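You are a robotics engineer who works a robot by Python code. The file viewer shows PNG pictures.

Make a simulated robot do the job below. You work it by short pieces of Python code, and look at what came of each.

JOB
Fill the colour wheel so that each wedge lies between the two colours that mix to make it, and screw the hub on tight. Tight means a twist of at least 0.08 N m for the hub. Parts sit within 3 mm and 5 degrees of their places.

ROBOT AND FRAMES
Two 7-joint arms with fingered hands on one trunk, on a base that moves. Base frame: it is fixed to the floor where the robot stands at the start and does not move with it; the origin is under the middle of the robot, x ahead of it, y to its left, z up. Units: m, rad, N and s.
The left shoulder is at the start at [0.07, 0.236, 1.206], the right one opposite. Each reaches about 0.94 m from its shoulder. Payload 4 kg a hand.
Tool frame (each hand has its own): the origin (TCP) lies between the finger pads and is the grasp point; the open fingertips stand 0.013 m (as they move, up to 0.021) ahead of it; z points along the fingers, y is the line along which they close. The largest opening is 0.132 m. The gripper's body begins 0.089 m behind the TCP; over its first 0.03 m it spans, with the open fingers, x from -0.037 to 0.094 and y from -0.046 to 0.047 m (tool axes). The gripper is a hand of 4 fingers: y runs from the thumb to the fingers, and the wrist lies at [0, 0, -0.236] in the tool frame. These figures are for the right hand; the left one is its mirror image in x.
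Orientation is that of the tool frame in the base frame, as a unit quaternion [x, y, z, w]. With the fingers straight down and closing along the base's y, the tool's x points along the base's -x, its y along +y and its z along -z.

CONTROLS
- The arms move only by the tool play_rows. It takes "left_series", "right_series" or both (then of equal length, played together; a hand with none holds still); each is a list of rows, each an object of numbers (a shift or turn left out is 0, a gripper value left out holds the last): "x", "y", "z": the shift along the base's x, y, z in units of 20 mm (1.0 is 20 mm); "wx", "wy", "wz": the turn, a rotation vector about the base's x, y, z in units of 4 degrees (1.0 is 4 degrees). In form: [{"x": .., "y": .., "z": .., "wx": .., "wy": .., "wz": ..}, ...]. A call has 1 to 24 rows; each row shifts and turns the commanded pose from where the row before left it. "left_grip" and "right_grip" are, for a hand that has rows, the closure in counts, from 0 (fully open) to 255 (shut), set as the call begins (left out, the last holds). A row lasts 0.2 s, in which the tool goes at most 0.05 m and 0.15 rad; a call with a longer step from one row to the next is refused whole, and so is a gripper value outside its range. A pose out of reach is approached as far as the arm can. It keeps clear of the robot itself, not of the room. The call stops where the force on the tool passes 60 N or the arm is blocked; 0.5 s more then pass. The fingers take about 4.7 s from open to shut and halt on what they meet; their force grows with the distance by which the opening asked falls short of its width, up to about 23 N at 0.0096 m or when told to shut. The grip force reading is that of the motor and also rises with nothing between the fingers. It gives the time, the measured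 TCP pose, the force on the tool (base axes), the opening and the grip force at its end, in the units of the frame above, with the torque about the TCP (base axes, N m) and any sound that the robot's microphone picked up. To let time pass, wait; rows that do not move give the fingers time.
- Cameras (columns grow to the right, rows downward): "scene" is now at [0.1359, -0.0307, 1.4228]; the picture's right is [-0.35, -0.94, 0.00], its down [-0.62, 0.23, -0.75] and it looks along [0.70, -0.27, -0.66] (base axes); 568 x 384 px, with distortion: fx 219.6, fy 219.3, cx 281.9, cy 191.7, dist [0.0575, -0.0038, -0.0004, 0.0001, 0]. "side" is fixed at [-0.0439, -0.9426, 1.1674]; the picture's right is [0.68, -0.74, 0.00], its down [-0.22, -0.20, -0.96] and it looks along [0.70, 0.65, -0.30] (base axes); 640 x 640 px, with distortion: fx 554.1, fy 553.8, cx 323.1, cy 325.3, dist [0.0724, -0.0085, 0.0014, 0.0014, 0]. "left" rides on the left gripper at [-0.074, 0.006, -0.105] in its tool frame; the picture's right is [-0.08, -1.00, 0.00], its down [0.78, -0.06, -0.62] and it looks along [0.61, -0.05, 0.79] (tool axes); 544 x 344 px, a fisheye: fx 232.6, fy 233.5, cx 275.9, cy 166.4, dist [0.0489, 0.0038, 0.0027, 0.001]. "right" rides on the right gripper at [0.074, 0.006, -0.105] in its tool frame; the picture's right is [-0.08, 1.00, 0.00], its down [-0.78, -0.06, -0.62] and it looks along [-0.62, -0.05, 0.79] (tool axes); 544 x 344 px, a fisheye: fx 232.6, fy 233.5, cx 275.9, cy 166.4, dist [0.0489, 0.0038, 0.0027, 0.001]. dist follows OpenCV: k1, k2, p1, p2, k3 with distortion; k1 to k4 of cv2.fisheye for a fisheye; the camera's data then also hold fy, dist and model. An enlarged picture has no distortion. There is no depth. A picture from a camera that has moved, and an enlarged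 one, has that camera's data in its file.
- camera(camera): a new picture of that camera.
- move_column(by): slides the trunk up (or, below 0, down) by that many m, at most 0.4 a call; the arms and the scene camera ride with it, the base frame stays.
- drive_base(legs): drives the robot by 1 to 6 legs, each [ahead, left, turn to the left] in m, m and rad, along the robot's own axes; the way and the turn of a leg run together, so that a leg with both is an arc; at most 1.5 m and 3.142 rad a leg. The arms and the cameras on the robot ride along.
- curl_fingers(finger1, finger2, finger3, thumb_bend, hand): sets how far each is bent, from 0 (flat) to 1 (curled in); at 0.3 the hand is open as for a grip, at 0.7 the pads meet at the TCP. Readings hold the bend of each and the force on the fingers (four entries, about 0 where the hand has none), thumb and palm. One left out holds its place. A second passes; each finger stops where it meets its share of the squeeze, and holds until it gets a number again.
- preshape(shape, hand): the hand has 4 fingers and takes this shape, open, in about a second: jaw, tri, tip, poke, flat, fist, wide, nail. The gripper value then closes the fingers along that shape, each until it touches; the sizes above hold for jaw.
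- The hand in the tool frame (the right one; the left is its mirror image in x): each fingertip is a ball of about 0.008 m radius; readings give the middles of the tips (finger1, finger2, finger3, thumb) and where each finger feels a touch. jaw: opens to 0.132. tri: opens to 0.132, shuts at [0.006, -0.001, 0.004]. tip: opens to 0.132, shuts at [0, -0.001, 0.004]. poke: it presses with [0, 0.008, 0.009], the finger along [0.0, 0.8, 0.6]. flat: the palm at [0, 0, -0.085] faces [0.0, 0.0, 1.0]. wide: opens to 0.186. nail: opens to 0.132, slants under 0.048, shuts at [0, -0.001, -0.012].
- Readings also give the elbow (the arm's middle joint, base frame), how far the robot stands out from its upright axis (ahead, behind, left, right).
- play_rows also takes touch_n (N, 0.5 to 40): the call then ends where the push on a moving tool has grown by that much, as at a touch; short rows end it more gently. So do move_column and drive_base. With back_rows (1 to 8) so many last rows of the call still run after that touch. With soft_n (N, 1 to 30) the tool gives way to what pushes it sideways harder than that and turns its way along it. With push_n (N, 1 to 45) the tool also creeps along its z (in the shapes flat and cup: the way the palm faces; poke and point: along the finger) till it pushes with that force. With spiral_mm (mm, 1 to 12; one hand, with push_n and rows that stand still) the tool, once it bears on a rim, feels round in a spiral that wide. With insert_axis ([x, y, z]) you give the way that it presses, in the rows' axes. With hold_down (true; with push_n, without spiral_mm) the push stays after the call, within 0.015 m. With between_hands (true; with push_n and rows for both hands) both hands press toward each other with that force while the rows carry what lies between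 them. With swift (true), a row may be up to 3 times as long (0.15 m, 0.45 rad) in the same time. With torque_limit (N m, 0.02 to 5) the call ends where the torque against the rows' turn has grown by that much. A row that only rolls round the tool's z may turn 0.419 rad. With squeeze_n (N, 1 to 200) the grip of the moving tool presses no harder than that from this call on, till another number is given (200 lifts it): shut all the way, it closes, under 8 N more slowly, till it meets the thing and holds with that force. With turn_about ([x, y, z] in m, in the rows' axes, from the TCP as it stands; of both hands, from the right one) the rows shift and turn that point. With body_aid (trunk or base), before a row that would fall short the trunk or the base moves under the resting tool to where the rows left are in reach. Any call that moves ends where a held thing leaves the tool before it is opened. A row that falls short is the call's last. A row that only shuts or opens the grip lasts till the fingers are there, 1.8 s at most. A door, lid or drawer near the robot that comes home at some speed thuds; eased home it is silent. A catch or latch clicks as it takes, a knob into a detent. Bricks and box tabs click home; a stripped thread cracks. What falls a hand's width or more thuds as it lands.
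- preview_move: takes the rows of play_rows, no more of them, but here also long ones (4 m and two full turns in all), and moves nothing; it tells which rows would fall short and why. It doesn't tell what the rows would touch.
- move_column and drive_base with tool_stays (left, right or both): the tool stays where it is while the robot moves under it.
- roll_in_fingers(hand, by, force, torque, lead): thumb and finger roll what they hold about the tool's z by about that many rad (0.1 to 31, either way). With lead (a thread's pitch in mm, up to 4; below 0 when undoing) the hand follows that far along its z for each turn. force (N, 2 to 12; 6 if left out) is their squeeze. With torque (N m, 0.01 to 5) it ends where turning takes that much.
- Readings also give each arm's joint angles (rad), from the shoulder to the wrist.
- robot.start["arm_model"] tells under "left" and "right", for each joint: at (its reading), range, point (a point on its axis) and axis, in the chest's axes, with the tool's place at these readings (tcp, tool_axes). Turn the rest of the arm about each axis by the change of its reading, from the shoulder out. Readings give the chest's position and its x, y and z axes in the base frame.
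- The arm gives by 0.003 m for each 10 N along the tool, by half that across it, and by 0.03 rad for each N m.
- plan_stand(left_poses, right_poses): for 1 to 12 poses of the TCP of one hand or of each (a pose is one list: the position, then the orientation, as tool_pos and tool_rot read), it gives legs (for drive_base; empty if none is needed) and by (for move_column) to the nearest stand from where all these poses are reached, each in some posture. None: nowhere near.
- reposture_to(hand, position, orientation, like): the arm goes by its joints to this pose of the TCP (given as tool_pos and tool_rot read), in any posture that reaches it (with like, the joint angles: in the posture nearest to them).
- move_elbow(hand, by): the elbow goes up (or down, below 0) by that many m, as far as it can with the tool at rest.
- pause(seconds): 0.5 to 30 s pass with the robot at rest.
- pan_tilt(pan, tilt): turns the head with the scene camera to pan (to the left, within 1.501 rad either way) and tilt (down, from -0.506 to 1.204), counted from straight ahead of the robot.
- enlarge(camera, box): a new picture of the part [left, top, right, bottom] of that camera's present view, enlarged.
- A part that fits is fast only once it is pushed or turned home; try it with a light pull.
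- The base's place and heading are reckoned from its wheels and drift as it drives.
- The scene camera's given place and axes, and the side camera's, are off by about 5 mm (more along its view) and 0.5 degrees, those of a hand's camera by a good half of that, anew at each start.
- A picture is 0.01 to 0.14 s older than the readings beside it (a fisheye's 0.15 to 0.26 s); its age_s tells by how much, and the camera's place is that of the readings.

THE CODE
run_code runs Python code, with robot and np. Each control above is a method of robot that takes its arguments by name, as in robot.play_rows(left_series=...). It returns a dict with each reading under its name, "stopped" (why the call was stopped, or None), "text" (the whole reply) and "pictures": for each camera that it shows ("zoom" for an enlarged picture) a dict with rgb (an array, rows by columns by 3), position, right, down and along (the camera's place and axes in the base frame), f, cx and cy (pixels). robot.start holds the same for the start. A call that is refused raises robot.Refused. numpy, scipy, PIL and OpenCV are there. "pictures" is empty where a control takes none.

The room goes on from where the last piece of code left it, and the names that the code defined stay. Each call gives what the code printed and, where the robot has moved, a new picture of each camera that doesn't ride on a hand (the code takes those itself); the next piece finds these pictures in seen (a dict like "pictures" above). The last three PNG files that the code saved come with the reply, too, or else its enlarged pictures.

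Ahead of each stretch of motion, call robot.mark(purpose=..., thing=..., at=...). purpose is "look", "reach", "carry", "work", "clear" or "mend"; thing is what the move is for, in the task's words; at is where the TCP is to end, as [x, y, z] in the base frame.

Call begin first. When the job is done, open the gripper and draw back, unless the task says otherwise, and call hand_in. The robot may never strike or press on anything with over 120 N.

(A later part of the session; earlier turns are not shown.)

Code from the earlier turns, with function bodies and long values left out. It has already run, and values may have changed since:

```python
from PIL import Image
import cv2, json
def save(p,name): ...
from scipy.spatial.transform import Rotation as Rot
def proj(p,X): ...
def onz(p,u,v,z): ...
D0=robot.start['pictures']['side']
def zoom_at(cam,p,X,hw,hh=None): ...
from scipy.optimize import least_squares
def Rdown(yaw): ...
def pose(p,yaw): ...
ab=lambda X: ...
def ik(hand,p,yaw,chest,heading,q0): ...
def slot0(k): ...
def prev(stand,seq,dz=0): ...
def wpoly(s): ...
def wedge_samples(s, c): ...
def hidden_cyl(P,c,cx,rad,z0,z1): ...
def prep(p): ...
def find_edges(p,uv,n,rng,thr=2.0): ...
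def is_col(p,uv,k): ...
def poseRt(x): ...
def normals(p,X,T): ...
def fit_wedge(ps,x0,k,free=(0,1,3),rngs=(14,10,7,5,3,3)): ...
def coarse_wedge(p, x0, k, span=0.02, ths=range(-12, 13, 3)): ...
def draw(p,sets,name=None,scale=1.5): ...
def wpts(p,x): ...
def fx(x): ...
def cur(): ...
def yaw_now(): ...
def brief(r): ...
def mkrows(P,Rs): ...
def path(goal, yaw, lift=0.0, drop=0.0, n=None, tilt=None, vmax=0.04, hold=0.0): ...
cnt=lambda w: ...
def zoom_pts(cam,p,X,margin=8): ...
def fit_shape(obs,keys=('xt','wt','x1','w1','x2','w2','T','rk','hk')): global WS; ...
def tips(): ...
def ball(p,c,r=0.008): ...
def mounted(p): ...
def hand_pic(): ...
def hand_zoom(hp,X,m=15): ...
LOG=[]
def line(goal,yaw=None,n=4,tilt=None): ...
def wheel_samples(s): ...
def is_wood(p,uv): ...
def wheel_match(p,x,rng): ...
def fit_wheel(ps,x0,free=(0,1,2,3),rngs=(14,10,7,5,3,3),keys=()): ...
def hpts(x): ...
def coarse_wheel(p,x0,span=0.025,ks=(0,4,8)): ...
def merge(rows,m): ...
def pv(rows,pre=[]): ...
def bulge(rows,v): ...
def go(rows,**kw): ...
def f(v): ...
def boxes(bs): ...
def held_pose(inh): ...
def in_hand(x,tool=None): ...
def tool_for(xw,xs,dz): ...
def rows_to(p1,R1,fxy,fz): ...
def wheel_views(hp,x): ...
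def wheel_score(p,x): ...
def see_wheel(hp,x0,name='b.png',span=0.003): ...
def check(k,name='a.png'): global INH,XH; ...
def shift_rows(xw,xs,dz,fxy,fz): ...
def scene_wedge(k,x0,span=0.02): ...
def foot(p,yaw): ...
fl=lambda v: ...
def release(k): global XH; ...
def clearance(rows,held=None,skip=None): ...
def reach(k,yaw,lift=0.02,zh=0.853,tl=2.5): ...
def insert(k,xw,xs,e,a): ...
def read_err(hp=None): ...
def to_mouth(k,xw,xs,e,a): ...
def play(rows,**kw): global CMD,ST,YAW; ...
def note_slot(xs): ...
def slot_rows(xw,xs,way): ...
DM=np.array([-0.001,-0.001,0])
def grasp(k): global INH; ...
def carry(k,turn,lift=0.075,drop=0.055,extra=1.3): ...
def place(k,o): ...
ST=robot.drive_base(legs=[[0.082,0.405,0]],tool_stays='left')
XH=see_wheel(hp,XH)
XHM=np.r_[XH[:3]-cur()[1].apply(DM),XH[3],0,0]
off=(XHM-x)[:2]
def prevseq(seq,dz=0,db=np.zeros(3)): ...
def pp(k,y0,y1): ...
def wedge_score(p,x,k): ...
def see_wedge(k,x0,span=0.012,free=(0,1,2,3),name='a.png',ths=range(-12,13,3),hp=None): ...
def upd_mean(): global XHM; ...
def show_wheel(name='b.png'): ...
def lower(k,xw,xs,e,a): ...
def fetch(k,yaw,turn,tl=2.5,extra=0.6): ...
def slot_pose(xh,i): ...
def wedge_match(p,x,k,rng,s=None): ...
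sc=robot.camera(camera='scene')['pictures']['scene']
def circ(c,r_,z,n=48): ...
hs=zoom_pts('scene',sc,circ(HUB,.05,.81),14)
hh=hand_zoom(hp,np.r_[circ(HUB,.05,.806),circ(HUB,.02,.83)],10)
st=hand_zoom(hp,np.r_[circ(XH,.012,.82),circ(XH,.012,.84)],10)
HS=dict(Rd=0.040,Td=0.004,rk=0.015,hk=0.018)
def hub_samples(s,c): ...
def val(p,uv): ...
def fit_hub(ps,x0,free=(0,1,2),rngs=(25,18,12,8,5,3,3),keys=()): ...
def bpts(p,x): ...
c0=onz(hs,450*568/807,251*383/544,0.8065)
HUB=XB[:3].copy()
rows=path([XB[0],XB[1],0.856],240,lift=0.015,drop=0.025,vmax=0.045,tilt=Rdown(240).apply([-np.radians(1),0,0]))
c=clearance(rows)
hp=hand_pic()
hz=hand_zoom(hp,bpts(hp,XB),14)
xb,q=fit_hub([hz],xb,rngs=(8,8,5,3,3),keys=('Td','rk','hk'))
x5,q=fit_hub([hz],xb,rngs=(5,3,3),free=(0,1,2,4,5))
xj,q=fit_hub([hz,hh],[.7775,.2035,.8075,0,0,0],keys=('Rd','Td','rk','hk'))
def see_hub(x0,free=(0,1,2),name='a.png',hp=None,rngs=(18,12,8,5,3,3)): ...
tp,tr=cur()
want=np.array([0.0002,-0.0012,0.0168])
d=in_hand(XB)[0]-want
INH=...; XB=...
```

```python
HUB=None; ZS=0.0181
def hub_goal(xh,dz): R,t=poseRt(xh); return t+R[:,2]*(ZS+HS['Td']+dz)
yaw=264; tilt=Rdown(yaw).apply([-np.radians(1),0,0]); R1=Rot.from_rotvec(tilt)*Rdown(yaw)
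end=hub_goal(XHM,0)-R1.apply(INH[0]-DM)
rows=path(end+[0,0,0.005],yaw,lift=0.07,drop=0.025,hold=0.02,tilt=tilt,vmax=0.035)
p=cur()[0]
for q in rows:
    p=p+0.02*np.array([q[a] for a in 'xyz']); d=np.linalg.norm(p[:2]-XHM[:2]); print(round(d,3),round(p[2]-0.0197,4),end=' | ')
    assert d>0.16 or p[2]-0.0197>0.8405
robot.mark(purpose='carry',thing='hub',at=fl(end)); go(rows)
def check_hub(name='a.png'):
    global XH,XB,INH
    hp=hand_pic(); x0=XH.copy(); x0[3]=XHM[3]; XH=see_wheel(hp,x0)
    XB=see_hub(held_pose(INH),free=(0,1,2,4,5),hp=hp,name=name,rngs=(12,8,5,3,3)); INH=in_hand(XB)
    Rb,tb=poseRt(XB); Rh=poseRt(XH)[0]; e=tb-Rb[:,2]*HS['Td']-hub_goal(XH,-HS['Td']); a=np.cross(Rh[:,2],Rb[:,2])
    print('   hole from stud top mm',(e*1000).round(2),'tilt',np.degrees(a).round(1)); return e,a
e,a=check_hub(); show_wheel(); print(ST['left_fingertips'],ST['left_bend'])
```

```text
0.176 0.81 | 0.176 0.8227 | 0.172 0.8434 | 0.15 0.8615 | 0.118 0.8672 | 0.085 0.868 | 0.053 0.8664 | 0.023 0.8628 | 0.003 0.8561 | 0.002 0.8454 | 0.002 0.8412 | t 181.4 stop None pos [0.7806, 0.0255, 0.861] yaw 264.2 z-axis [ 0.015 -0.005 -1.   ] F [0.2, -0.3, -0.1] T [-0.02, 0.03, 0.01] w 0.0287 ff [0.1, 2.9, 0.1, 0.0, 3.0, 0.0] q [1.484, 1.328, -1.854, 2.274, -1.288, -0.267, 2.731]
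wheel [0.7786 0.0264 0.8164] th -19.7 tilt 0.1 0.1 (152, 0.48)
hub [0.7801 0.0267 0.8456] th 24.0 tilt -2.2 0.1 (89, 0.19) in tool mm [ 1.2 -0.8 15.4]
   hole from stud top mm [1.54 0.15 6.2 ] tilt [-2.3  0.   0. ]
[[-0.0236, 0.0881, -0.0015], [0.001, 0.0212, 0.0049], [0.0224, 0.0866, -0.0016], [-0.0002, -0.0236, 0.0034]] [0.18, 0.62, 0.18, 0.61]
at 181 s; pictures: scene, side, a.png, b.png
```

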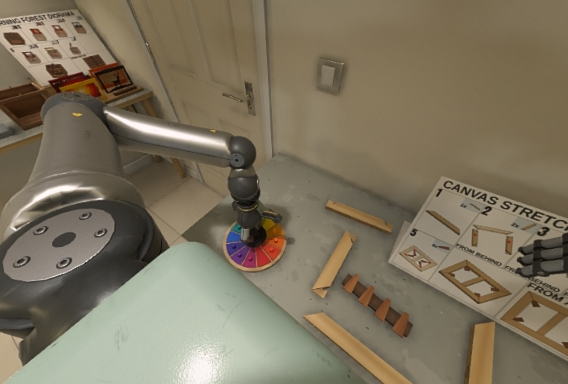

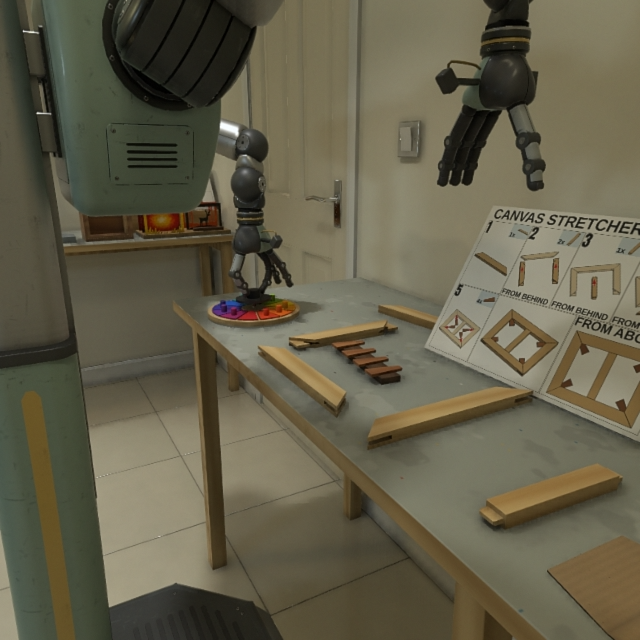

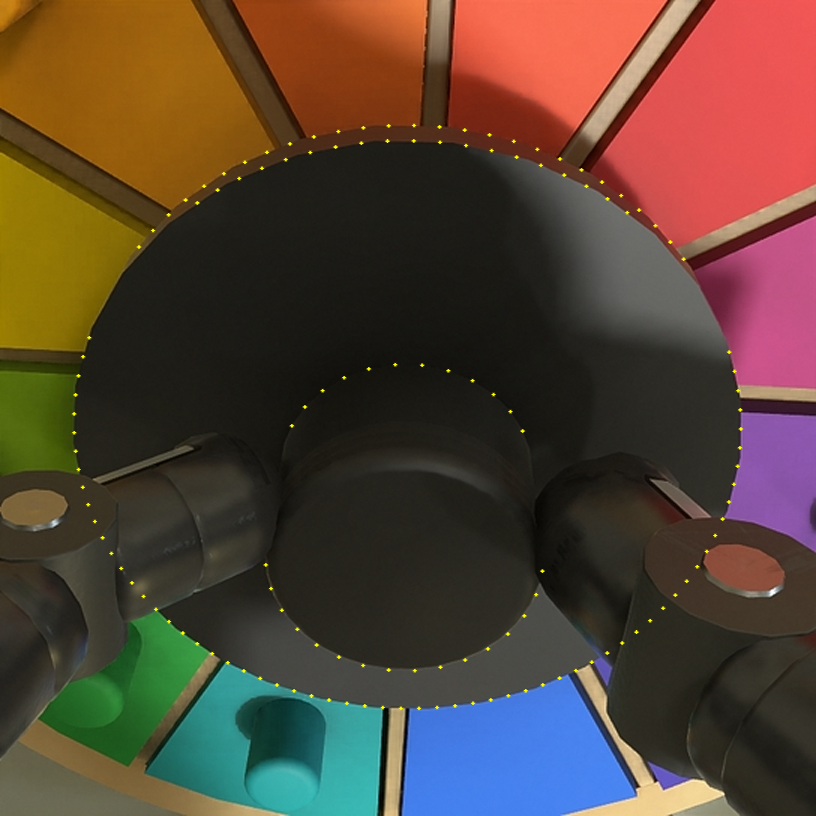

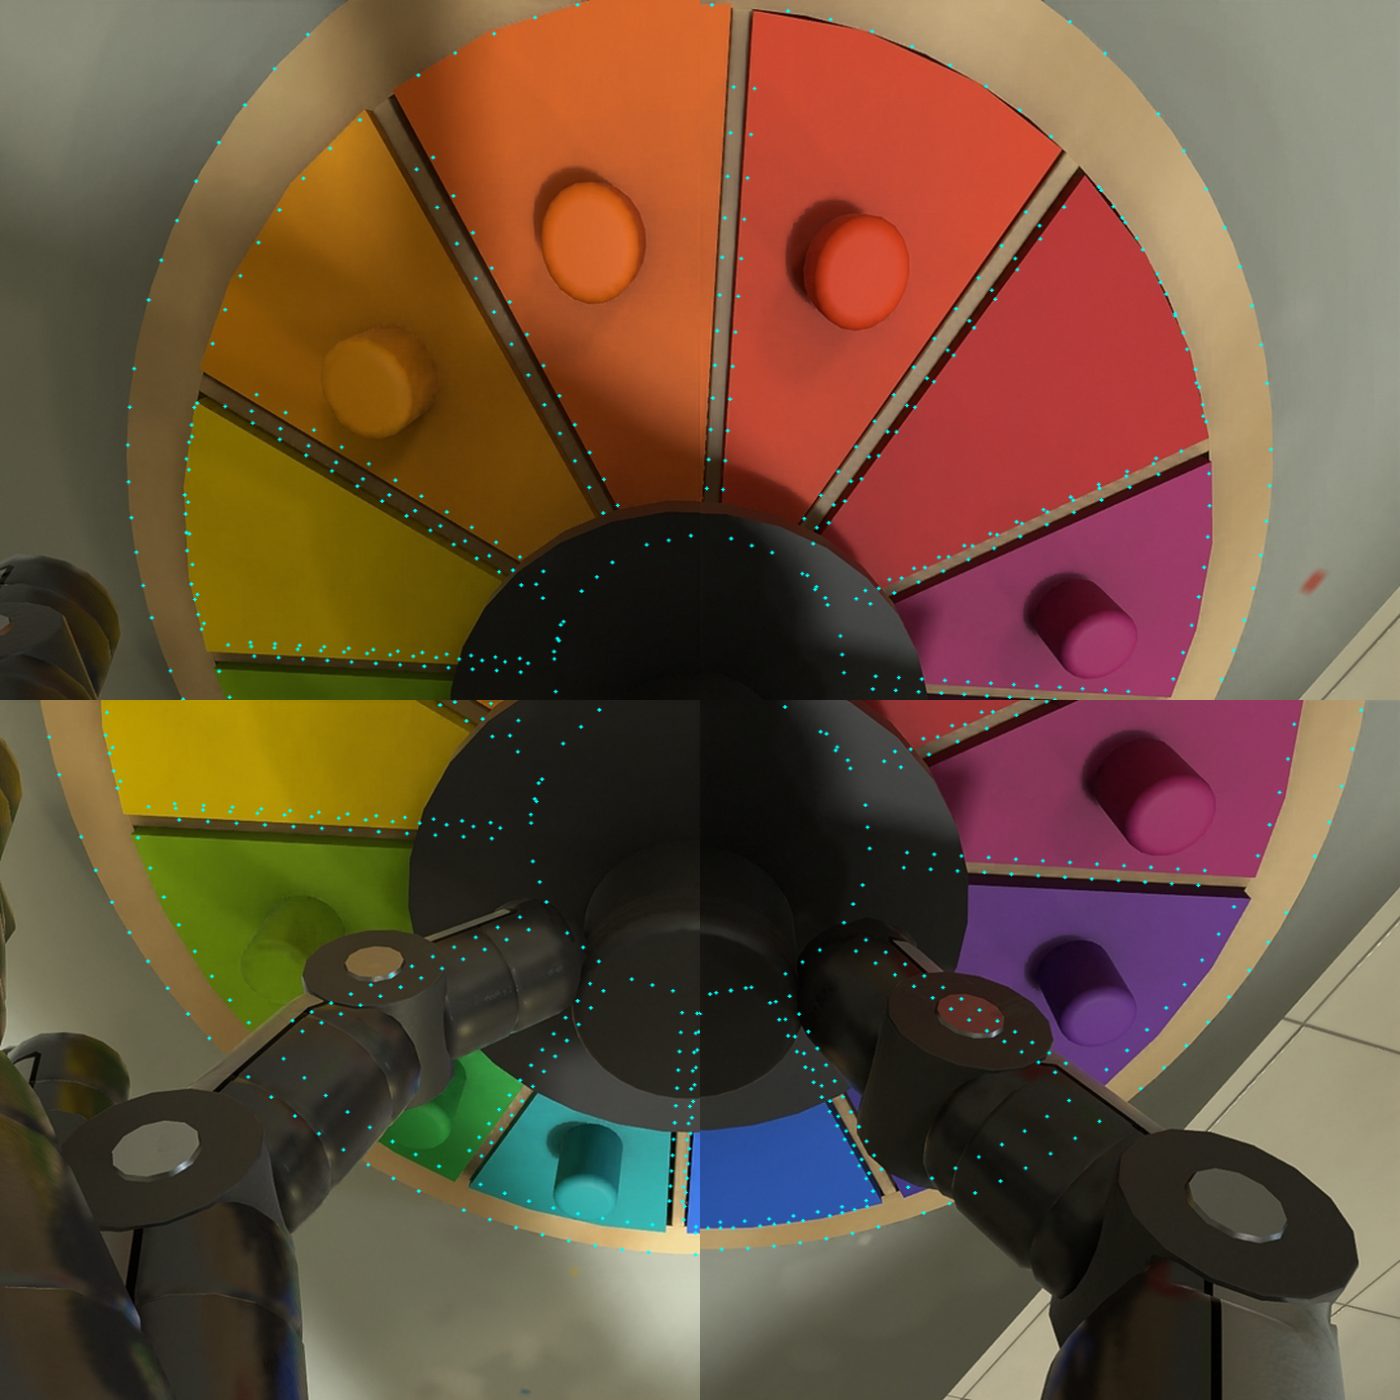

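```python
def see_wheel(hp,x0,name=None,span=0.002):
    best=None
    for d in [(0,0),(1,0),(-1,0),(0,1),(0,-1)]:
        x,q=fit_wheel([hp],np.array(x0)+[d[0]*span,d[1]*span,0,0,0,0],rngs=(6,4,3,2,2)); sc=wheel_score(hp,x)
        if best is None or sc>best[0]: best=(sc,x)
    ws=wheel_views(hp,best[1]); x1,q=fit_wheel(ws,best[1],rngs=(8,6,4)); best=None
    for da in (-.8,-.4,0,.4,.8):
        x,q=fit_wheel(ws,x1+[0,0,0,np.radians(da),0,0],free=range(6),rngs=(3,2.5,2)); sc=sum(wheel_score(p,x) for p in ws)
        if best is None or sc>best[0]: best=(sc,x,q)
    _,x,q=best; print('wheel',fx(x),q); LOG.append(('wheel',ws,x)); assert q[0]>70 and q[1]<0.6
    return x
e,a=check_hub()
assert np.hypot(*e[:2])<0.003
def hub_rows(e,a,way):
    tp,tr=cur(); Rb,tb=poseRt(XB); h=tb-Rb[:,2]*HS['Td']; P=[tp];Q=[tr]
    for f_,z in way:
        D=Rot.from_rotvec(-a*f_); P.append(h+np.r_[-e[:2]*f_,z/1000-e[2]]+D.apply(tp-h)); Q.append(D*tr)
    return mkrows(P,Q)
play(hub_rows(e,a,[(.6,5),(1,3.5),(1,2),(1,.5),(1,-1),(1,-2.5),(1,-4),(1,-5.5),(1,-7)]),touch_n=2.5)
print([l for l in ST['text'].split('\n') if 'sound' in l or 'hear' in l])
e,a=check_hub(); save(zoom_at('side',D0,XH[:3]+[-.008,-.012,0.03],54),'b.png')
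```

```text
wheel [0.7787 0.0270 0.8168] th -19.1 tilt -0.4 0.3 (172, 0.28)
hub [0.7801 0.0267 0.8456] th 24.0 tilt -2.2 0.1 (91, 0.17) in tool mm [ 1.2 -0.8 15.4]
   hole from stud top mm [ 1.29 -0.6   5.8 ] tilt [-1.7 -0.2  0. ]
t 183.6 stop None pos [0.7788, 0.0232, 0.8491] yaw 264.1 z-axis [ 0.013  0.028 -1.   ] F [0.3, -1.3, 0.7] T [-0.01, 0.02, 0.0] w 0.0291 ff [0.0, 3.3, 0.0, 0.0, 3.2, 0.1] q [1.45, 1.281, -1.866, 2.248, -1.286, -0.302, 2.754]
[]
wheel [0.7785 0.0255 0.8177] th -19.5 tilt 0.0 0.3 (156, 0.29)
hub [0.7783 0.0239 0.8337] th 23.9 tilt -3.0 0.4 (84, 0.19) in tool mm [ 0.2 -0.7 15.4]
   hole from stud top mm [-0.3  -1.77 -6.94] tilt [-3.   0.1  0. ]
at 184 s; pictures: scene, side, a.png, b.png
```

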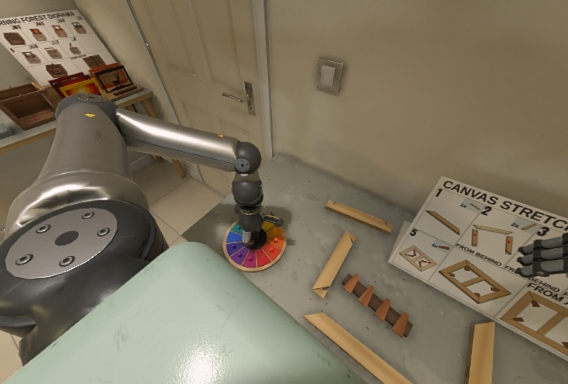

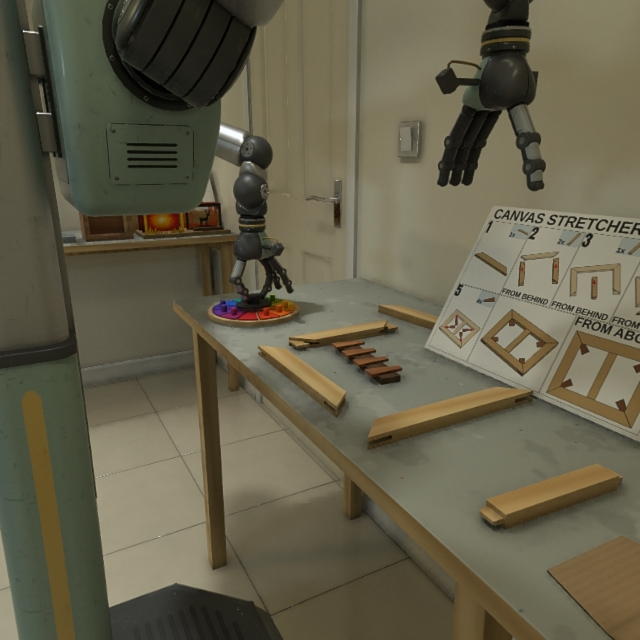

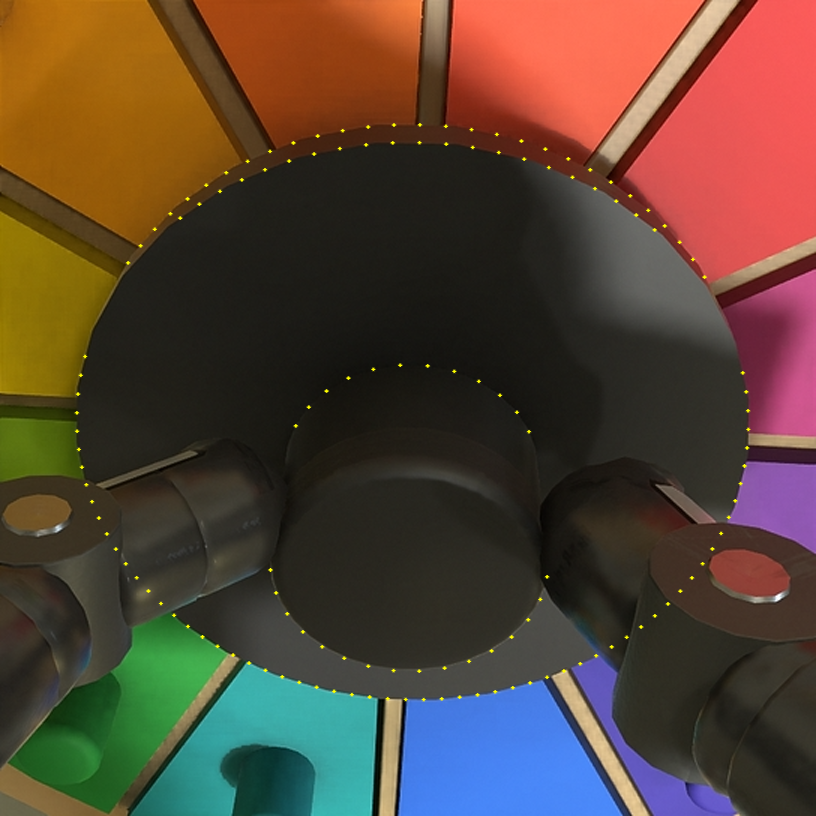

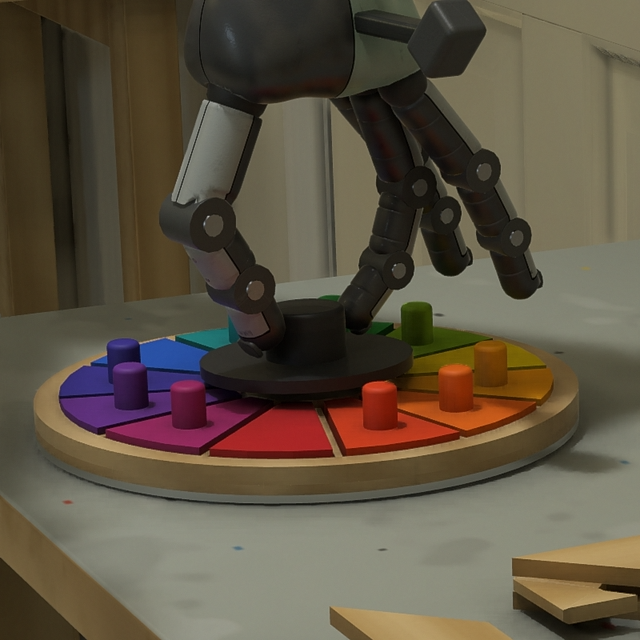

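```python
play(hub_rows(e*[1,.85,1],a*.8,[(.6,-7.2),(1,-7.7),(1,-9),(1,-10.3),(1,-11.6),(1,-13),(1,-14.3),(1,-15.5)]),touch_n=2.5)
print(ST['text'].split('head pan')[-1],ST['left_fingertips'],ST['left_finger_force'])
e,a=check_hub(); save(zoom_at('side',D0,XH[:3]+[-.008,-.012,0.03],54),'b.png')
```

```text
t 184.3 stop stopped in row 1 (left hand): the force on the tool changed by as much as was asked; the commanded pose now lies on the row's line, as far along as the tool got pos [0.7789, 0.0227, 0.8491] yaw 264.0 z-axis [ 0.011  0.023 -1.   ] F [0.0, -2.2, -2.1] T [-0.03, 0.01, -0.04] w 0.0269 ff [0.1, 4.2, 0.0, 0.1, 3.9, 0.0] q [1.449, 1.279, -1.864, 2.248, -1.286, -0.3, 2.754]
, tilt: [0.649, 0.85]
stopped in row 1 (left hand): the force on the tool changed by as much as was asked; the commanded pose now lies on the row's line, as far along as the tool got [[-0.0232, 0.0854, -0.0009], [0.001, 0.0212, 0.0049], [0.0228, 0.0851, 0.0012], [-0.0001, -0.0242, 0.0036]] 4.8
wheel [0.7785 0.0258 0.8189] th -19.6 tilt -0.1 0.4 (161, 0.35)
hub [0.7786 0.0250 0.8339] th 23.9 tilt -2.4 0.7 (65, 0.44) in tool mm [ 1.9 -0.6 15.2]
   hole from stud top mm [-0.07 -1.08 -8.  ] tilt [-2.2  0.4  0. ]
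at 184 s; pictures: scene, side, a.png, b.png
```

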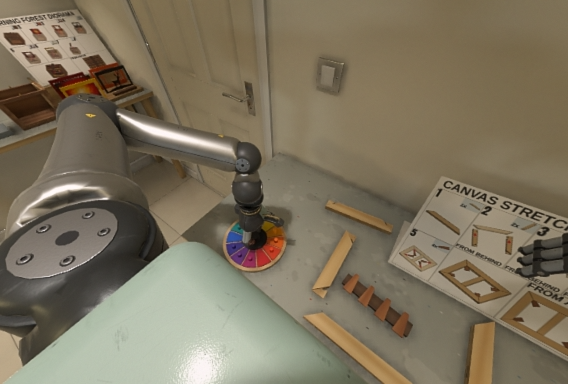

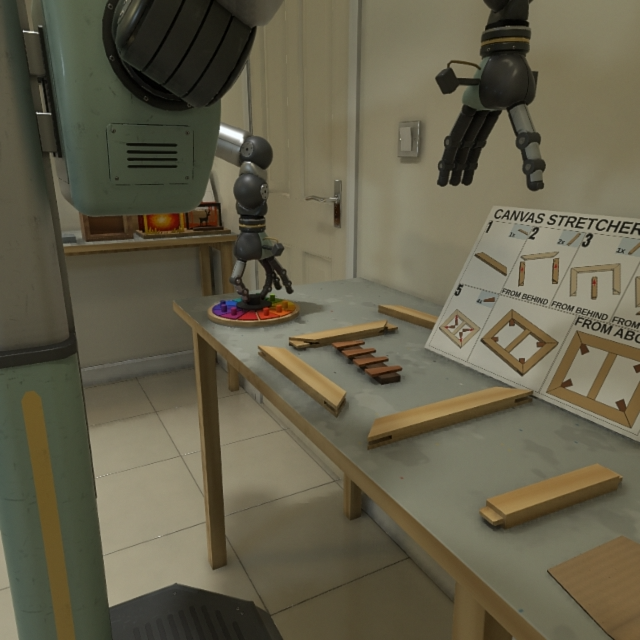

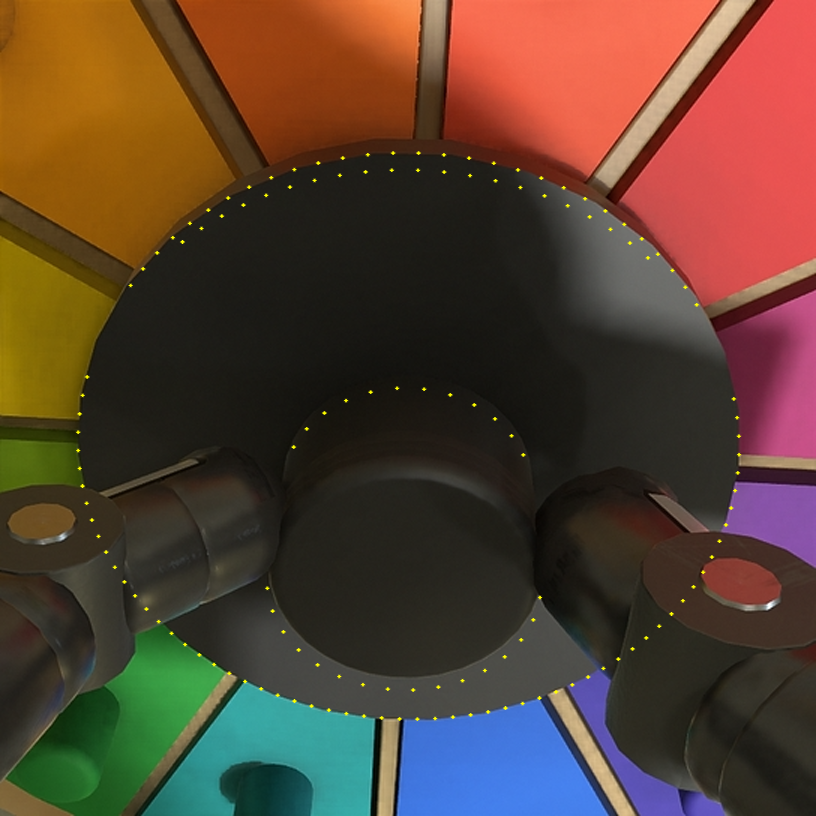

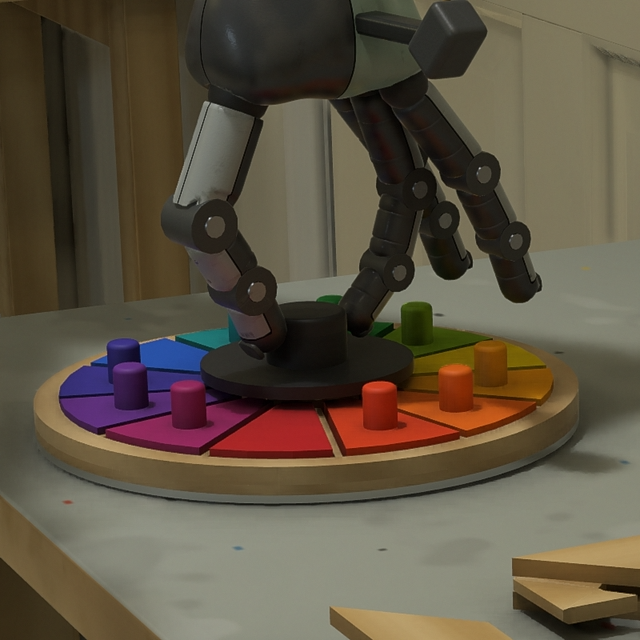

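```python
def hub_match(p,x,rg):
    R,t=poseRt(x); c=R.T@(p['position']-t); P,T,K=hub_samples(HS,c); uv,n=normals(p,P@R.T+t,T@R.T); E,ok=find_edges(p,uv,n,rg,1.0)
    vi,vo=val(p,E-3*n),val(p,E+3*n)
    ok&=np.where(K==0,(vi[:,2]<0.4)&(vo[:,2]>vi[:,2]*1.25),rg<=8)&~((K<2)&hidden_cyl(P,c,(0,0),HS['rk']+.001,0,HS['hk']+.001))
    return P,E,n,ok,np.where(K<2,1,.7),((uv-E)*n).sum(1)
def fit_hub(ps,x0,free=(0,1,2),rngs=(25,18,12,8,5,3,3)):
    x=np.array(x0,float); free=list(free)
    for rg in rngs:
        M=[hub_match(p,x,rg) for p in ps]
        def f(v):
            y=x.copy();y[free]=v;R,t=poseRt(y)
            return np.concatenate([(((proj(p,P@R.T+t)-E)*n).sum(1)*w)[ok] for p,(P,E,n,ok,w,_) in zip(ps,M)])
        s=least_squares(f,x[free],loss='cauchy',f_scale=max(rg/4,.7),x_scale=np.array([1,1,1,30,30,30])[free]*1e-3); x[free]=s.x
    return x,(len(s.fun),round(float(np.median(np.abs(s.fun))),2))
def see_hub(x0,free=(0,1,2),name='a.png',hp=None,rngs=(8,5,3,3)):
    hp=hp or hand_pic(); hz=hand_zoom(hp,bpts(hp,x0),10); best=None
    for dx in (-.002,-.001,0,.001,.002):
      for lev in (0,1):
        xi=np.array(x0,float); xi[:3]+=cur()[1].apply([dx,0,0]); xi[4:]*=lev
        x,q=fit_hub([hz],xi,rngs=(10,6)); x,q=fit_hub([hz],x,free=free,rngs=(6,4,3))
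        m=hub_match(hz,x,3); sc=(m[3]*np.exp(-m[5]**2)).sum()
        if best is None or sc>best[0]: best=(sc,x,q)
    _,x,q=best; print('hub',fx(x),q,'in tool mm',(in_hand(x)[0]*1000).round(1)); LOG.append(('hub',hz,x))
    if name: draw(hz,[(bpts(hz,x),(255,255,0))],name,1.5)
    return x
e,a=check_hub(); print(ST['text'])
```

```text
wheel [0.7785 0.0258 0.8189] th -19.5 tilt -0.1 0.4 (159, 0.36)
hub [0.7785 0.0241 0.8332] th 23.9 tilt -0.0 0.2 (101, 0.25) in tool mm [ 0.9 -0.7 15.9]
   hole from stud top mm [-0.16 -1.77 -8.72] tilt [ 0.1 -0.1 -0. ]
clock: 184.3
left_tool_pos: [0.7789, 0.0227, 0.8491]
left_tool_rot: [0.743, 0.669, 0.012, -0.005]
left_wrist_force: [0.0, -2.2, -2.1]
left_ft_torque: [-0.03, 0.01, -0.04]
left_grip_width: 0.0269
left_finger_force: 4.8
left_shape: tip
left_bend: [0.2, 0.62, 0.19, 0.61]
left_finger forces: [0.1, 4.2, 0.0, 0.1, 3.9, 0.0]
left_fingertips: [[-0.0232, 0.0854, -0.0009], [0.001, 0.0212, 0.0049], [0.0228, 0.0851, 0.0012], [-0.0001, -0.0242, 0.0036]]
left_touch: [-, [0.0022, 0.0151, 0.0046], -, [0.0011, -0.0161, 0.0048]]
left_joint angles: [1.449, 1.279, -1.864, 2.248, -1.286, -0.3, 2.754]
left_elbow: [0.7125, 0.2741, 1.2506]
right_tool_pos: [0.7029, -0.5728, 1.1278]
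right_tool_rot: [0.175, 0.985, 0.0, -0.001]
right_wrist_force: [0.5, 0.5, 0.2]
right_ft_torque: [-0.01, -0.05, -0.01]
right_grip_width: 0.1318
right_finger_force: 0.0
right_shape: jaw
right_bend: [0.3, 0.3, 0.3, 0.3]
right_finger forces: [0.0, 0.0, 0.0, 0.0, 0.1, 0.0]
right_fingertips: [[0.0232, 0.0734, 0.0046], [0.0002, 0.0745, 0.005], [-0.0229, 0.0748, 0.0056], [0.0003, -0.0747, 0.0028]]
right_joint angles: [-0.531, 2.559, 0.66, 2.009, -1.04, 0.651, 1.208]
right_elbow: [0.4214, -0.6512, 1.5207]
left joints allow a turn about the tool's z of: [5.76, -0.175]
trunk travel left (down, up): [-0.754, 0.186]
robot x, y, heading: [0.3346, -0.1822, -0.354]
stands out: [0.534, 0.288, 0.634, 0.491]
chest position: [0.3389, -0.1818, 1.2746]
chest axes: [[0.9387, -0.3446, -0.0029], [0.3446, 0.9387, -0.0007], [0.003, -0.0004, 1.0]]
head pan, tilt: [0.649, 0.85]
stopped in row 1 (left hand): the force on the tool changed by as much as was asked; the commanded pose now lies on the row's line, as far along as the tool got
at 184 s; pictures: a.png
```

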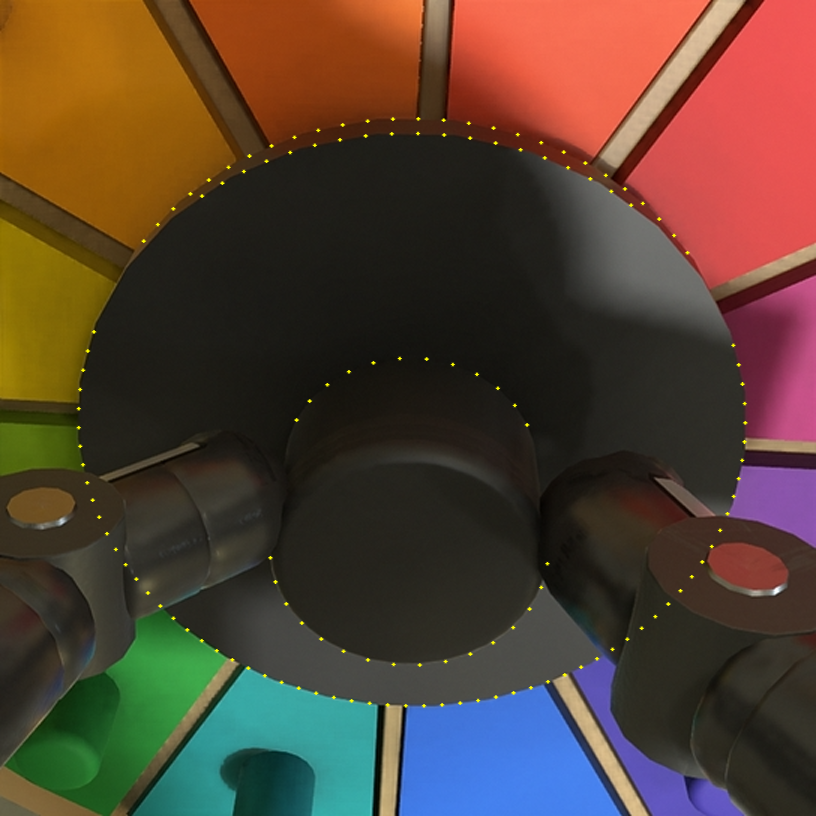

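```python
def hub_multi(show=True):
    sc=robot.camera(camera='scene')['pictures']['scene']; rays=[]; ims=[]
    hp=hand_pic(); Rh,th=poseRt(XH); d=XB[:3]-hp['position']; rays.append((Rh.T@(hp['position']-th),Rh.T@d/np.linalg.norm(d)))
    for cam,p0,o_ in [('scene',sc,[.006,-.007,0]),('side',D0,[-.008,-.012,0])]:
        x=XHM.copy(); x[:3]+=o_; wz=zoom_pts(cam,p0,hpts(x),6)
        x=coarse_wheel(wz,x,ks=(8,)); x,q=fit_wheel([wz],x,free=(0,1,3),rngs=(8,6,4,3,2)); x,q=fit_wheel([wz],x,rngs=(3,2,2))
        xb,q2=fit_hub([wz],np.r_[x[:2],x[2]+XB[2]-XH[2],0,0,0],free=(0,1),rngs=(12,8,5,3,2))
        print(cam,fx(x),q,(xb-x)[:3]*1000,q2); d=xb[:3]-wz['position']; rays.append((wz['position']-x[:3],d/np.linalg.norm(d)))
        ims.append(cv2.resize(draw(wz,[(hpts(x),(0,255,255)),(bpts(wz,xb),(255,255,0))],None,1.5),(900,800)))
    A=sum(np.eye(3)-np.outer(d,d) for o,d in rays); b=sum((np.eye(3)-np.outer(d,d))@o for o,d in rays); X=np.linalg.solve(A,b)
    print('disc top from wheel centre mm',X*1000,[round(np.linalg.norm(np.cross(X-o,d))*1000,2) for o,d in rays],'gap to boss',(X[2]-0.005-0.0031)*1000)
    if show: Image.fromarray(np.hstack(ims)).save('b.png')
hub_multi()
```

```text
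scene [0.7893 0.0213 0.8090] th -19.6 tilt 0.0 0.0 (165, 0.27) [-1.8095 -1.0671 14.2458] (106, 0.39)
side [0.7996 0.0101 0.8251] th -20.9 tilt 0.0 0.0 (35, 0.59) [-9.8867 -0.6904 14.2458] (38, 0.44)
disc top from wheel centre mm [-1.9447  1.7114 11.4865] [np.float64(2.25), np.float64(2.46), np.float64(4.48)] gap to boss 3.38652835606989
at 184 s; pictures: b.png
```

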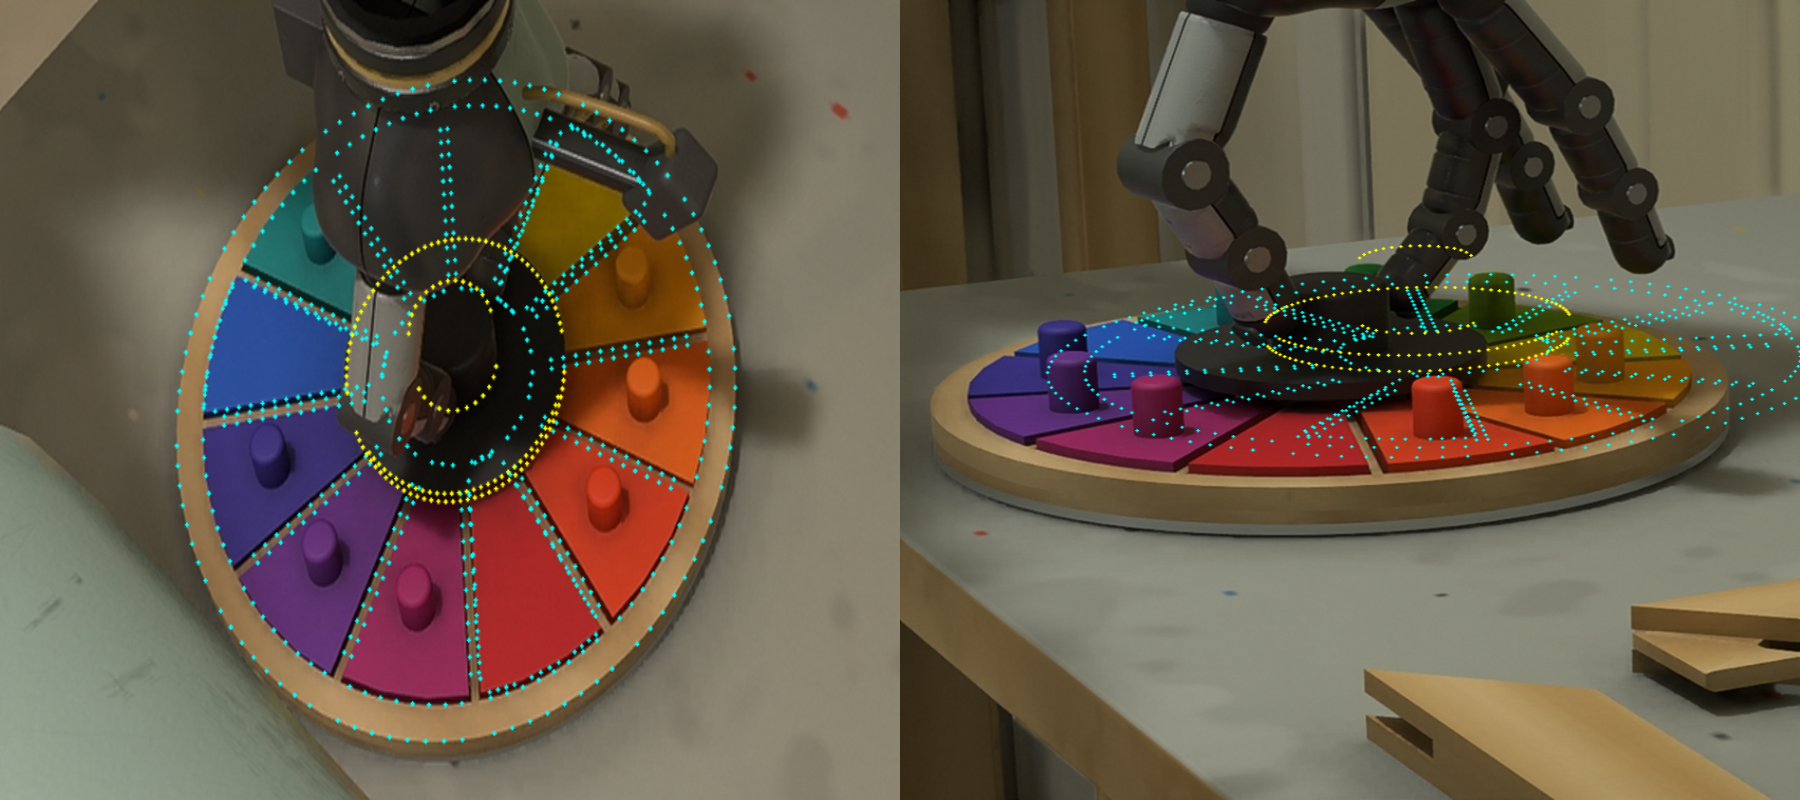

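```python
HS.update(Rd=0.042,Td=0.005,rk=0.016,hk=0.0204)
robot.mark(purpose='work',thing='hub',at=[0.7795,0.0262,0.846])
def turn_rows(ang,n,piv,dz):
    tp,tr=cur(); c=tp+tr.apply(piv); w=np.ones(n); w[0]=w[-1]=0.55; f_=np.r_[0,np.cumsum(w)/w.sum()]
    D=[Rot.from_euler('z',ang*k) for k in f_]
    return mkrows([c+d.apply(tp-c)+[0,0,dz*k] for d,k in zip(D,f_)],[d*tr for d in D])
def tail(): print('  ',ST['left_bend'],ST['left_fingertips'],ST.get('left_touch'),[l for l in ST['text'].split('\n') if 'allow' in l],ST['text'].split('head pan')[-1].split('\n')[1:])
play(turn_rows(-2.8,20,[0.0033,-0.0005,0.0045],-0.0011),torque_limit=0.08); tail()
e,a=check_hub()
```

```text
t 188.7 stop None pos [0.7785, 0.0314, 0.8458] yaw 103.7 z-axis [-0.007 -0.035 -0.999] F [1.0, 2.4, 0.7] T [0.03, -0.02, 0.04] w 0.0269 ff [0.0, 6.5, 0.1, 0.0, 7.8, 0.0] q [1.435, 1.361, -1.857, 2.236, -1.216, -0.26, -0.155]
   [0.26, 0.63, 0.26, 0.61] [[-0.0232, 0.0781, 0.0036], [0.0003, 0.0202, 0.005], [0.0228, 0.0779, 0.0046], [-0.0001, -0.0231, 0.0033]] [None, [0.0015, 0.0156, 0.0055], None, [0.0021, -0.0165, 0.0036]] ["left joints allow a turn about the tool's z of: [2.793, -3.142]"] []
wheel [0.7803 0.0286 0.8166] th -21.2 tilt 0.1 -0.1 (92, 0.17)
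hub [0.7803 0.0282 0.8275] th -136.5 tilt 0.2 -0.2 (104, 0.26) in tool mm [ 2.9 -1.2 18.4]
   hole from stud top mm [ -0.04  -0.31 -12.23] tilt [ 0.  -0.1 -0. ]
at 189 s; pictures: scene, side, a.png
```

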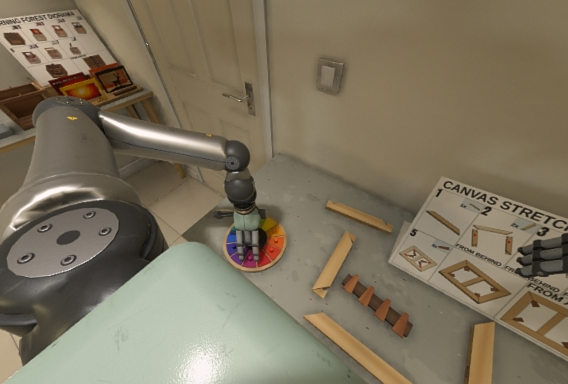

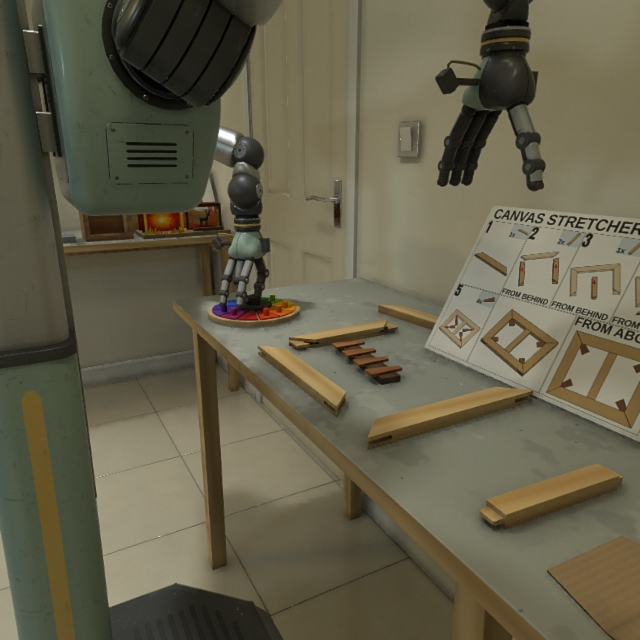

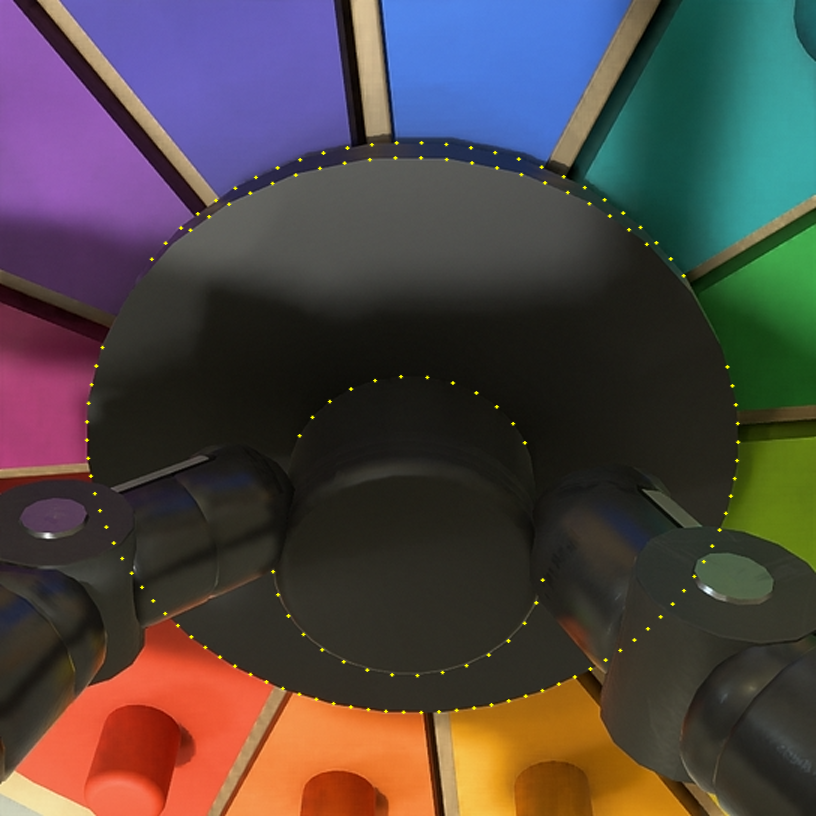

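```python
ST=robot.curl_fingers(hand='left',finger1=0,finger3=0); brief(ST); tail()
assert ST['left_fingertips'][0][1]>0.09 and ST['left_finger forces'][1]>2
play(turn_rows(-2.7,19,[0.0030,-0.0008,0.0045],-0.0006),torque_limit=0.08); tail()
XHM[3]=XH[3]; e,a=check_hub()
```

```text
t 189.6 stop None pos [0.7785, 0.0315, 0.8458] yaw 103.8 z-axis [-0.008 -0.037 -0.999] F [1.6, 1.3, 0.4] T [-0.02, 0.02, 0.02] w 0.1021 ff [0.0, 6.5, 0.0, 0.0, 7.5, 0.0] q [1.436, 1.363, -1.859, 2.236, -1.216, -0.26, -0.152]
   [0.12, 0.63, 0.11, 0.61] [[-0.0235, 0.0905, -0.0026], [0.0003, 0.0202, 0.005], [0.0231, 0.0919, -0.0032], [-0.0001, -0.0231, 0.0033]] [None, [0.0023, 0.0145, 0.0049], None, [0.0022, -0.0163, 0.0043]] [] []
t 193.8 stop None pos [0.7829, 0.0233, 0.8477] yaw -51.2 z-axis [-0.01   0.036 -0.999] F [4.2, -1.9, -0.9] T [-0.01, -0.04, -0.01] w 0.0981 ff [0.1, 7.8, 0.0, 0.0, 6.8, 0.0] q [1.543, 1.255, -1.97, 2.224, -1.265, -0.265, -2.745]
   [0.15, 0.62, 0.14, 0.61] [[-0.0234, 0.0868, -0.0002], [0.0002, 0.0211, 0.0051], [0.023, 0.0881, -0.0012], [-0.0001, -0.0231, 0.0033]] [None, [0.0009, 0.0148, 0.0049], None, [0.001, -0.0167, 0.0038]] ["left joints allow a turn about the tool's z of: [0.175, -5.76]"] []
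wheel [0.7802 0.0250 0.8189] th -21.2 tilt 0.2 -0.0 (145, 0.24)
hub [0.7803 0.0253 0.8288] th 68.7 tilt 0.4 0.1 (84, 0.38) in tool mm [ 2.5 -1.1 19. ]
   hole from stud top mm [  0.1    0.41 -13.15] tilt [0.2 0.1 0. ]
at 194 s; pictures: scene, side, a.png
```

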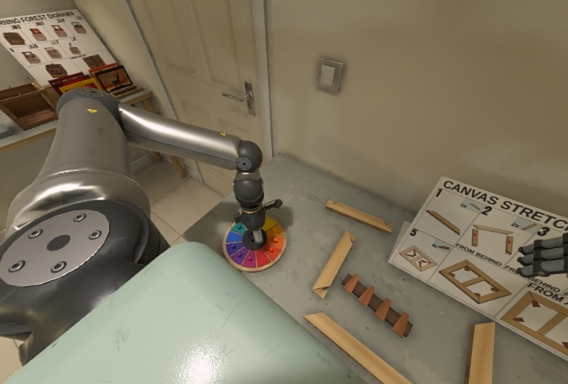

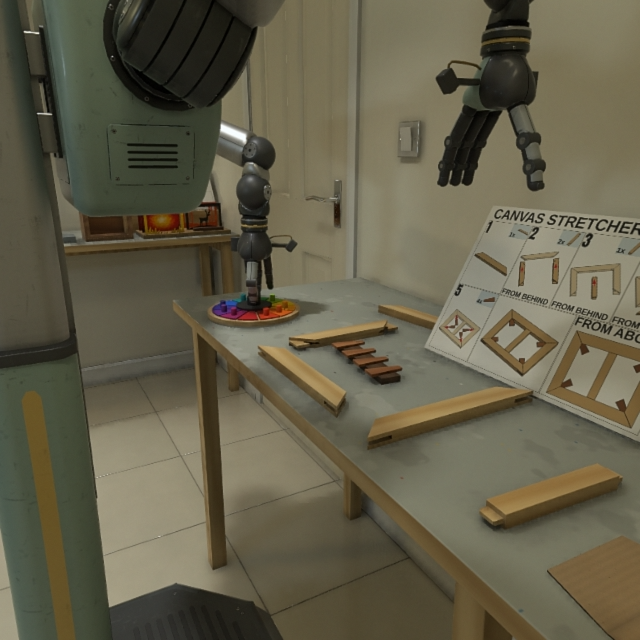

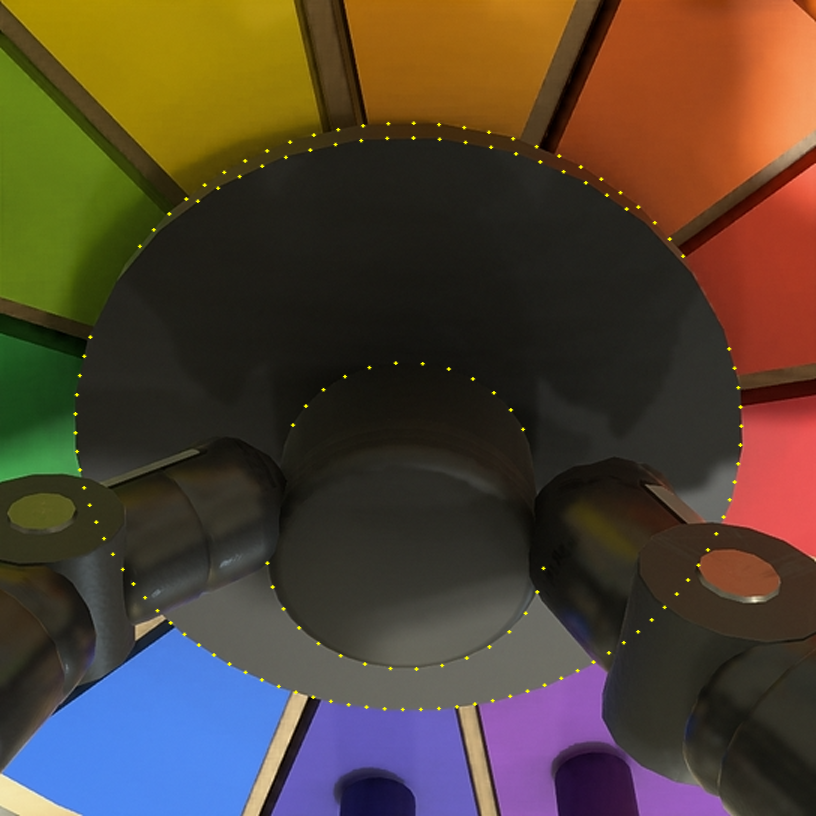

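```python
def roll_rows(ang,step=0.41):
    n=int(np.ceil(abs(ang)/step+1)); w=np.ones(n); w[0]=w[-1]=0.5
    return [dict(wz=float(np.degrees(ang*k/w.sum())/4)) for k in w]
def wind_back(ang,zt=0.018):
    tp,tr=cur(); y=yaw_now(); c=tp+tr.apply(INH[0]+[0.0011,0.001,0])
    rows=[{},{}]+rows_to(c+[0,0,zt],Rdown(y+10),[.35,1],[.35,1])+roll_rows(ang-np.radians(10))
    play(rows,left_grip=cnt(0.042)); tail()
wind_back(5.5)
e,a=check_hub()
```

```text
t 198.6 stop None pos [0.7796, 0.0291, 0.8459] yaw 264.0 z-axis [-0.004  0.002 -1.   ] F [0.5, 0.0, -0.3] T [0.02, 0.01, 0.01] w 0.0421 ff [0.0, 0.0, 0.0, 0.0, 0.0, 0.0] q [1.424, 1.321, -1.841, 2.231, -1.258, -0.278, 2.69]
   [0.01, 0.57, 0.01, 0.57] [[-0.0221, 0.1019, -0.0113], [0.0, 0.0293, 0.0043], [0.0229, 0.1021, -0.0127], [-0.0004, -0.0312, 0.003]] None ["left joints allow a turn about the tool's z of: [5.585, -0.175]"] []
wheel [0.7794 0.0264 0.8183] th -16.4 tilt 0.1 0.3 (158, 0.27)
hub [0.7795 0.0265 0.8283] th 23.9 tilt 0.4 0.3 (91, 0.34) in tool mm [-2.6  0.2 17.5]
   hole from stud top mm [ -0.03   0.2  -13.04] tilt [ 0.3 -0.1 -0. ]
at 199 s; pictures: scene, side, a.png
```

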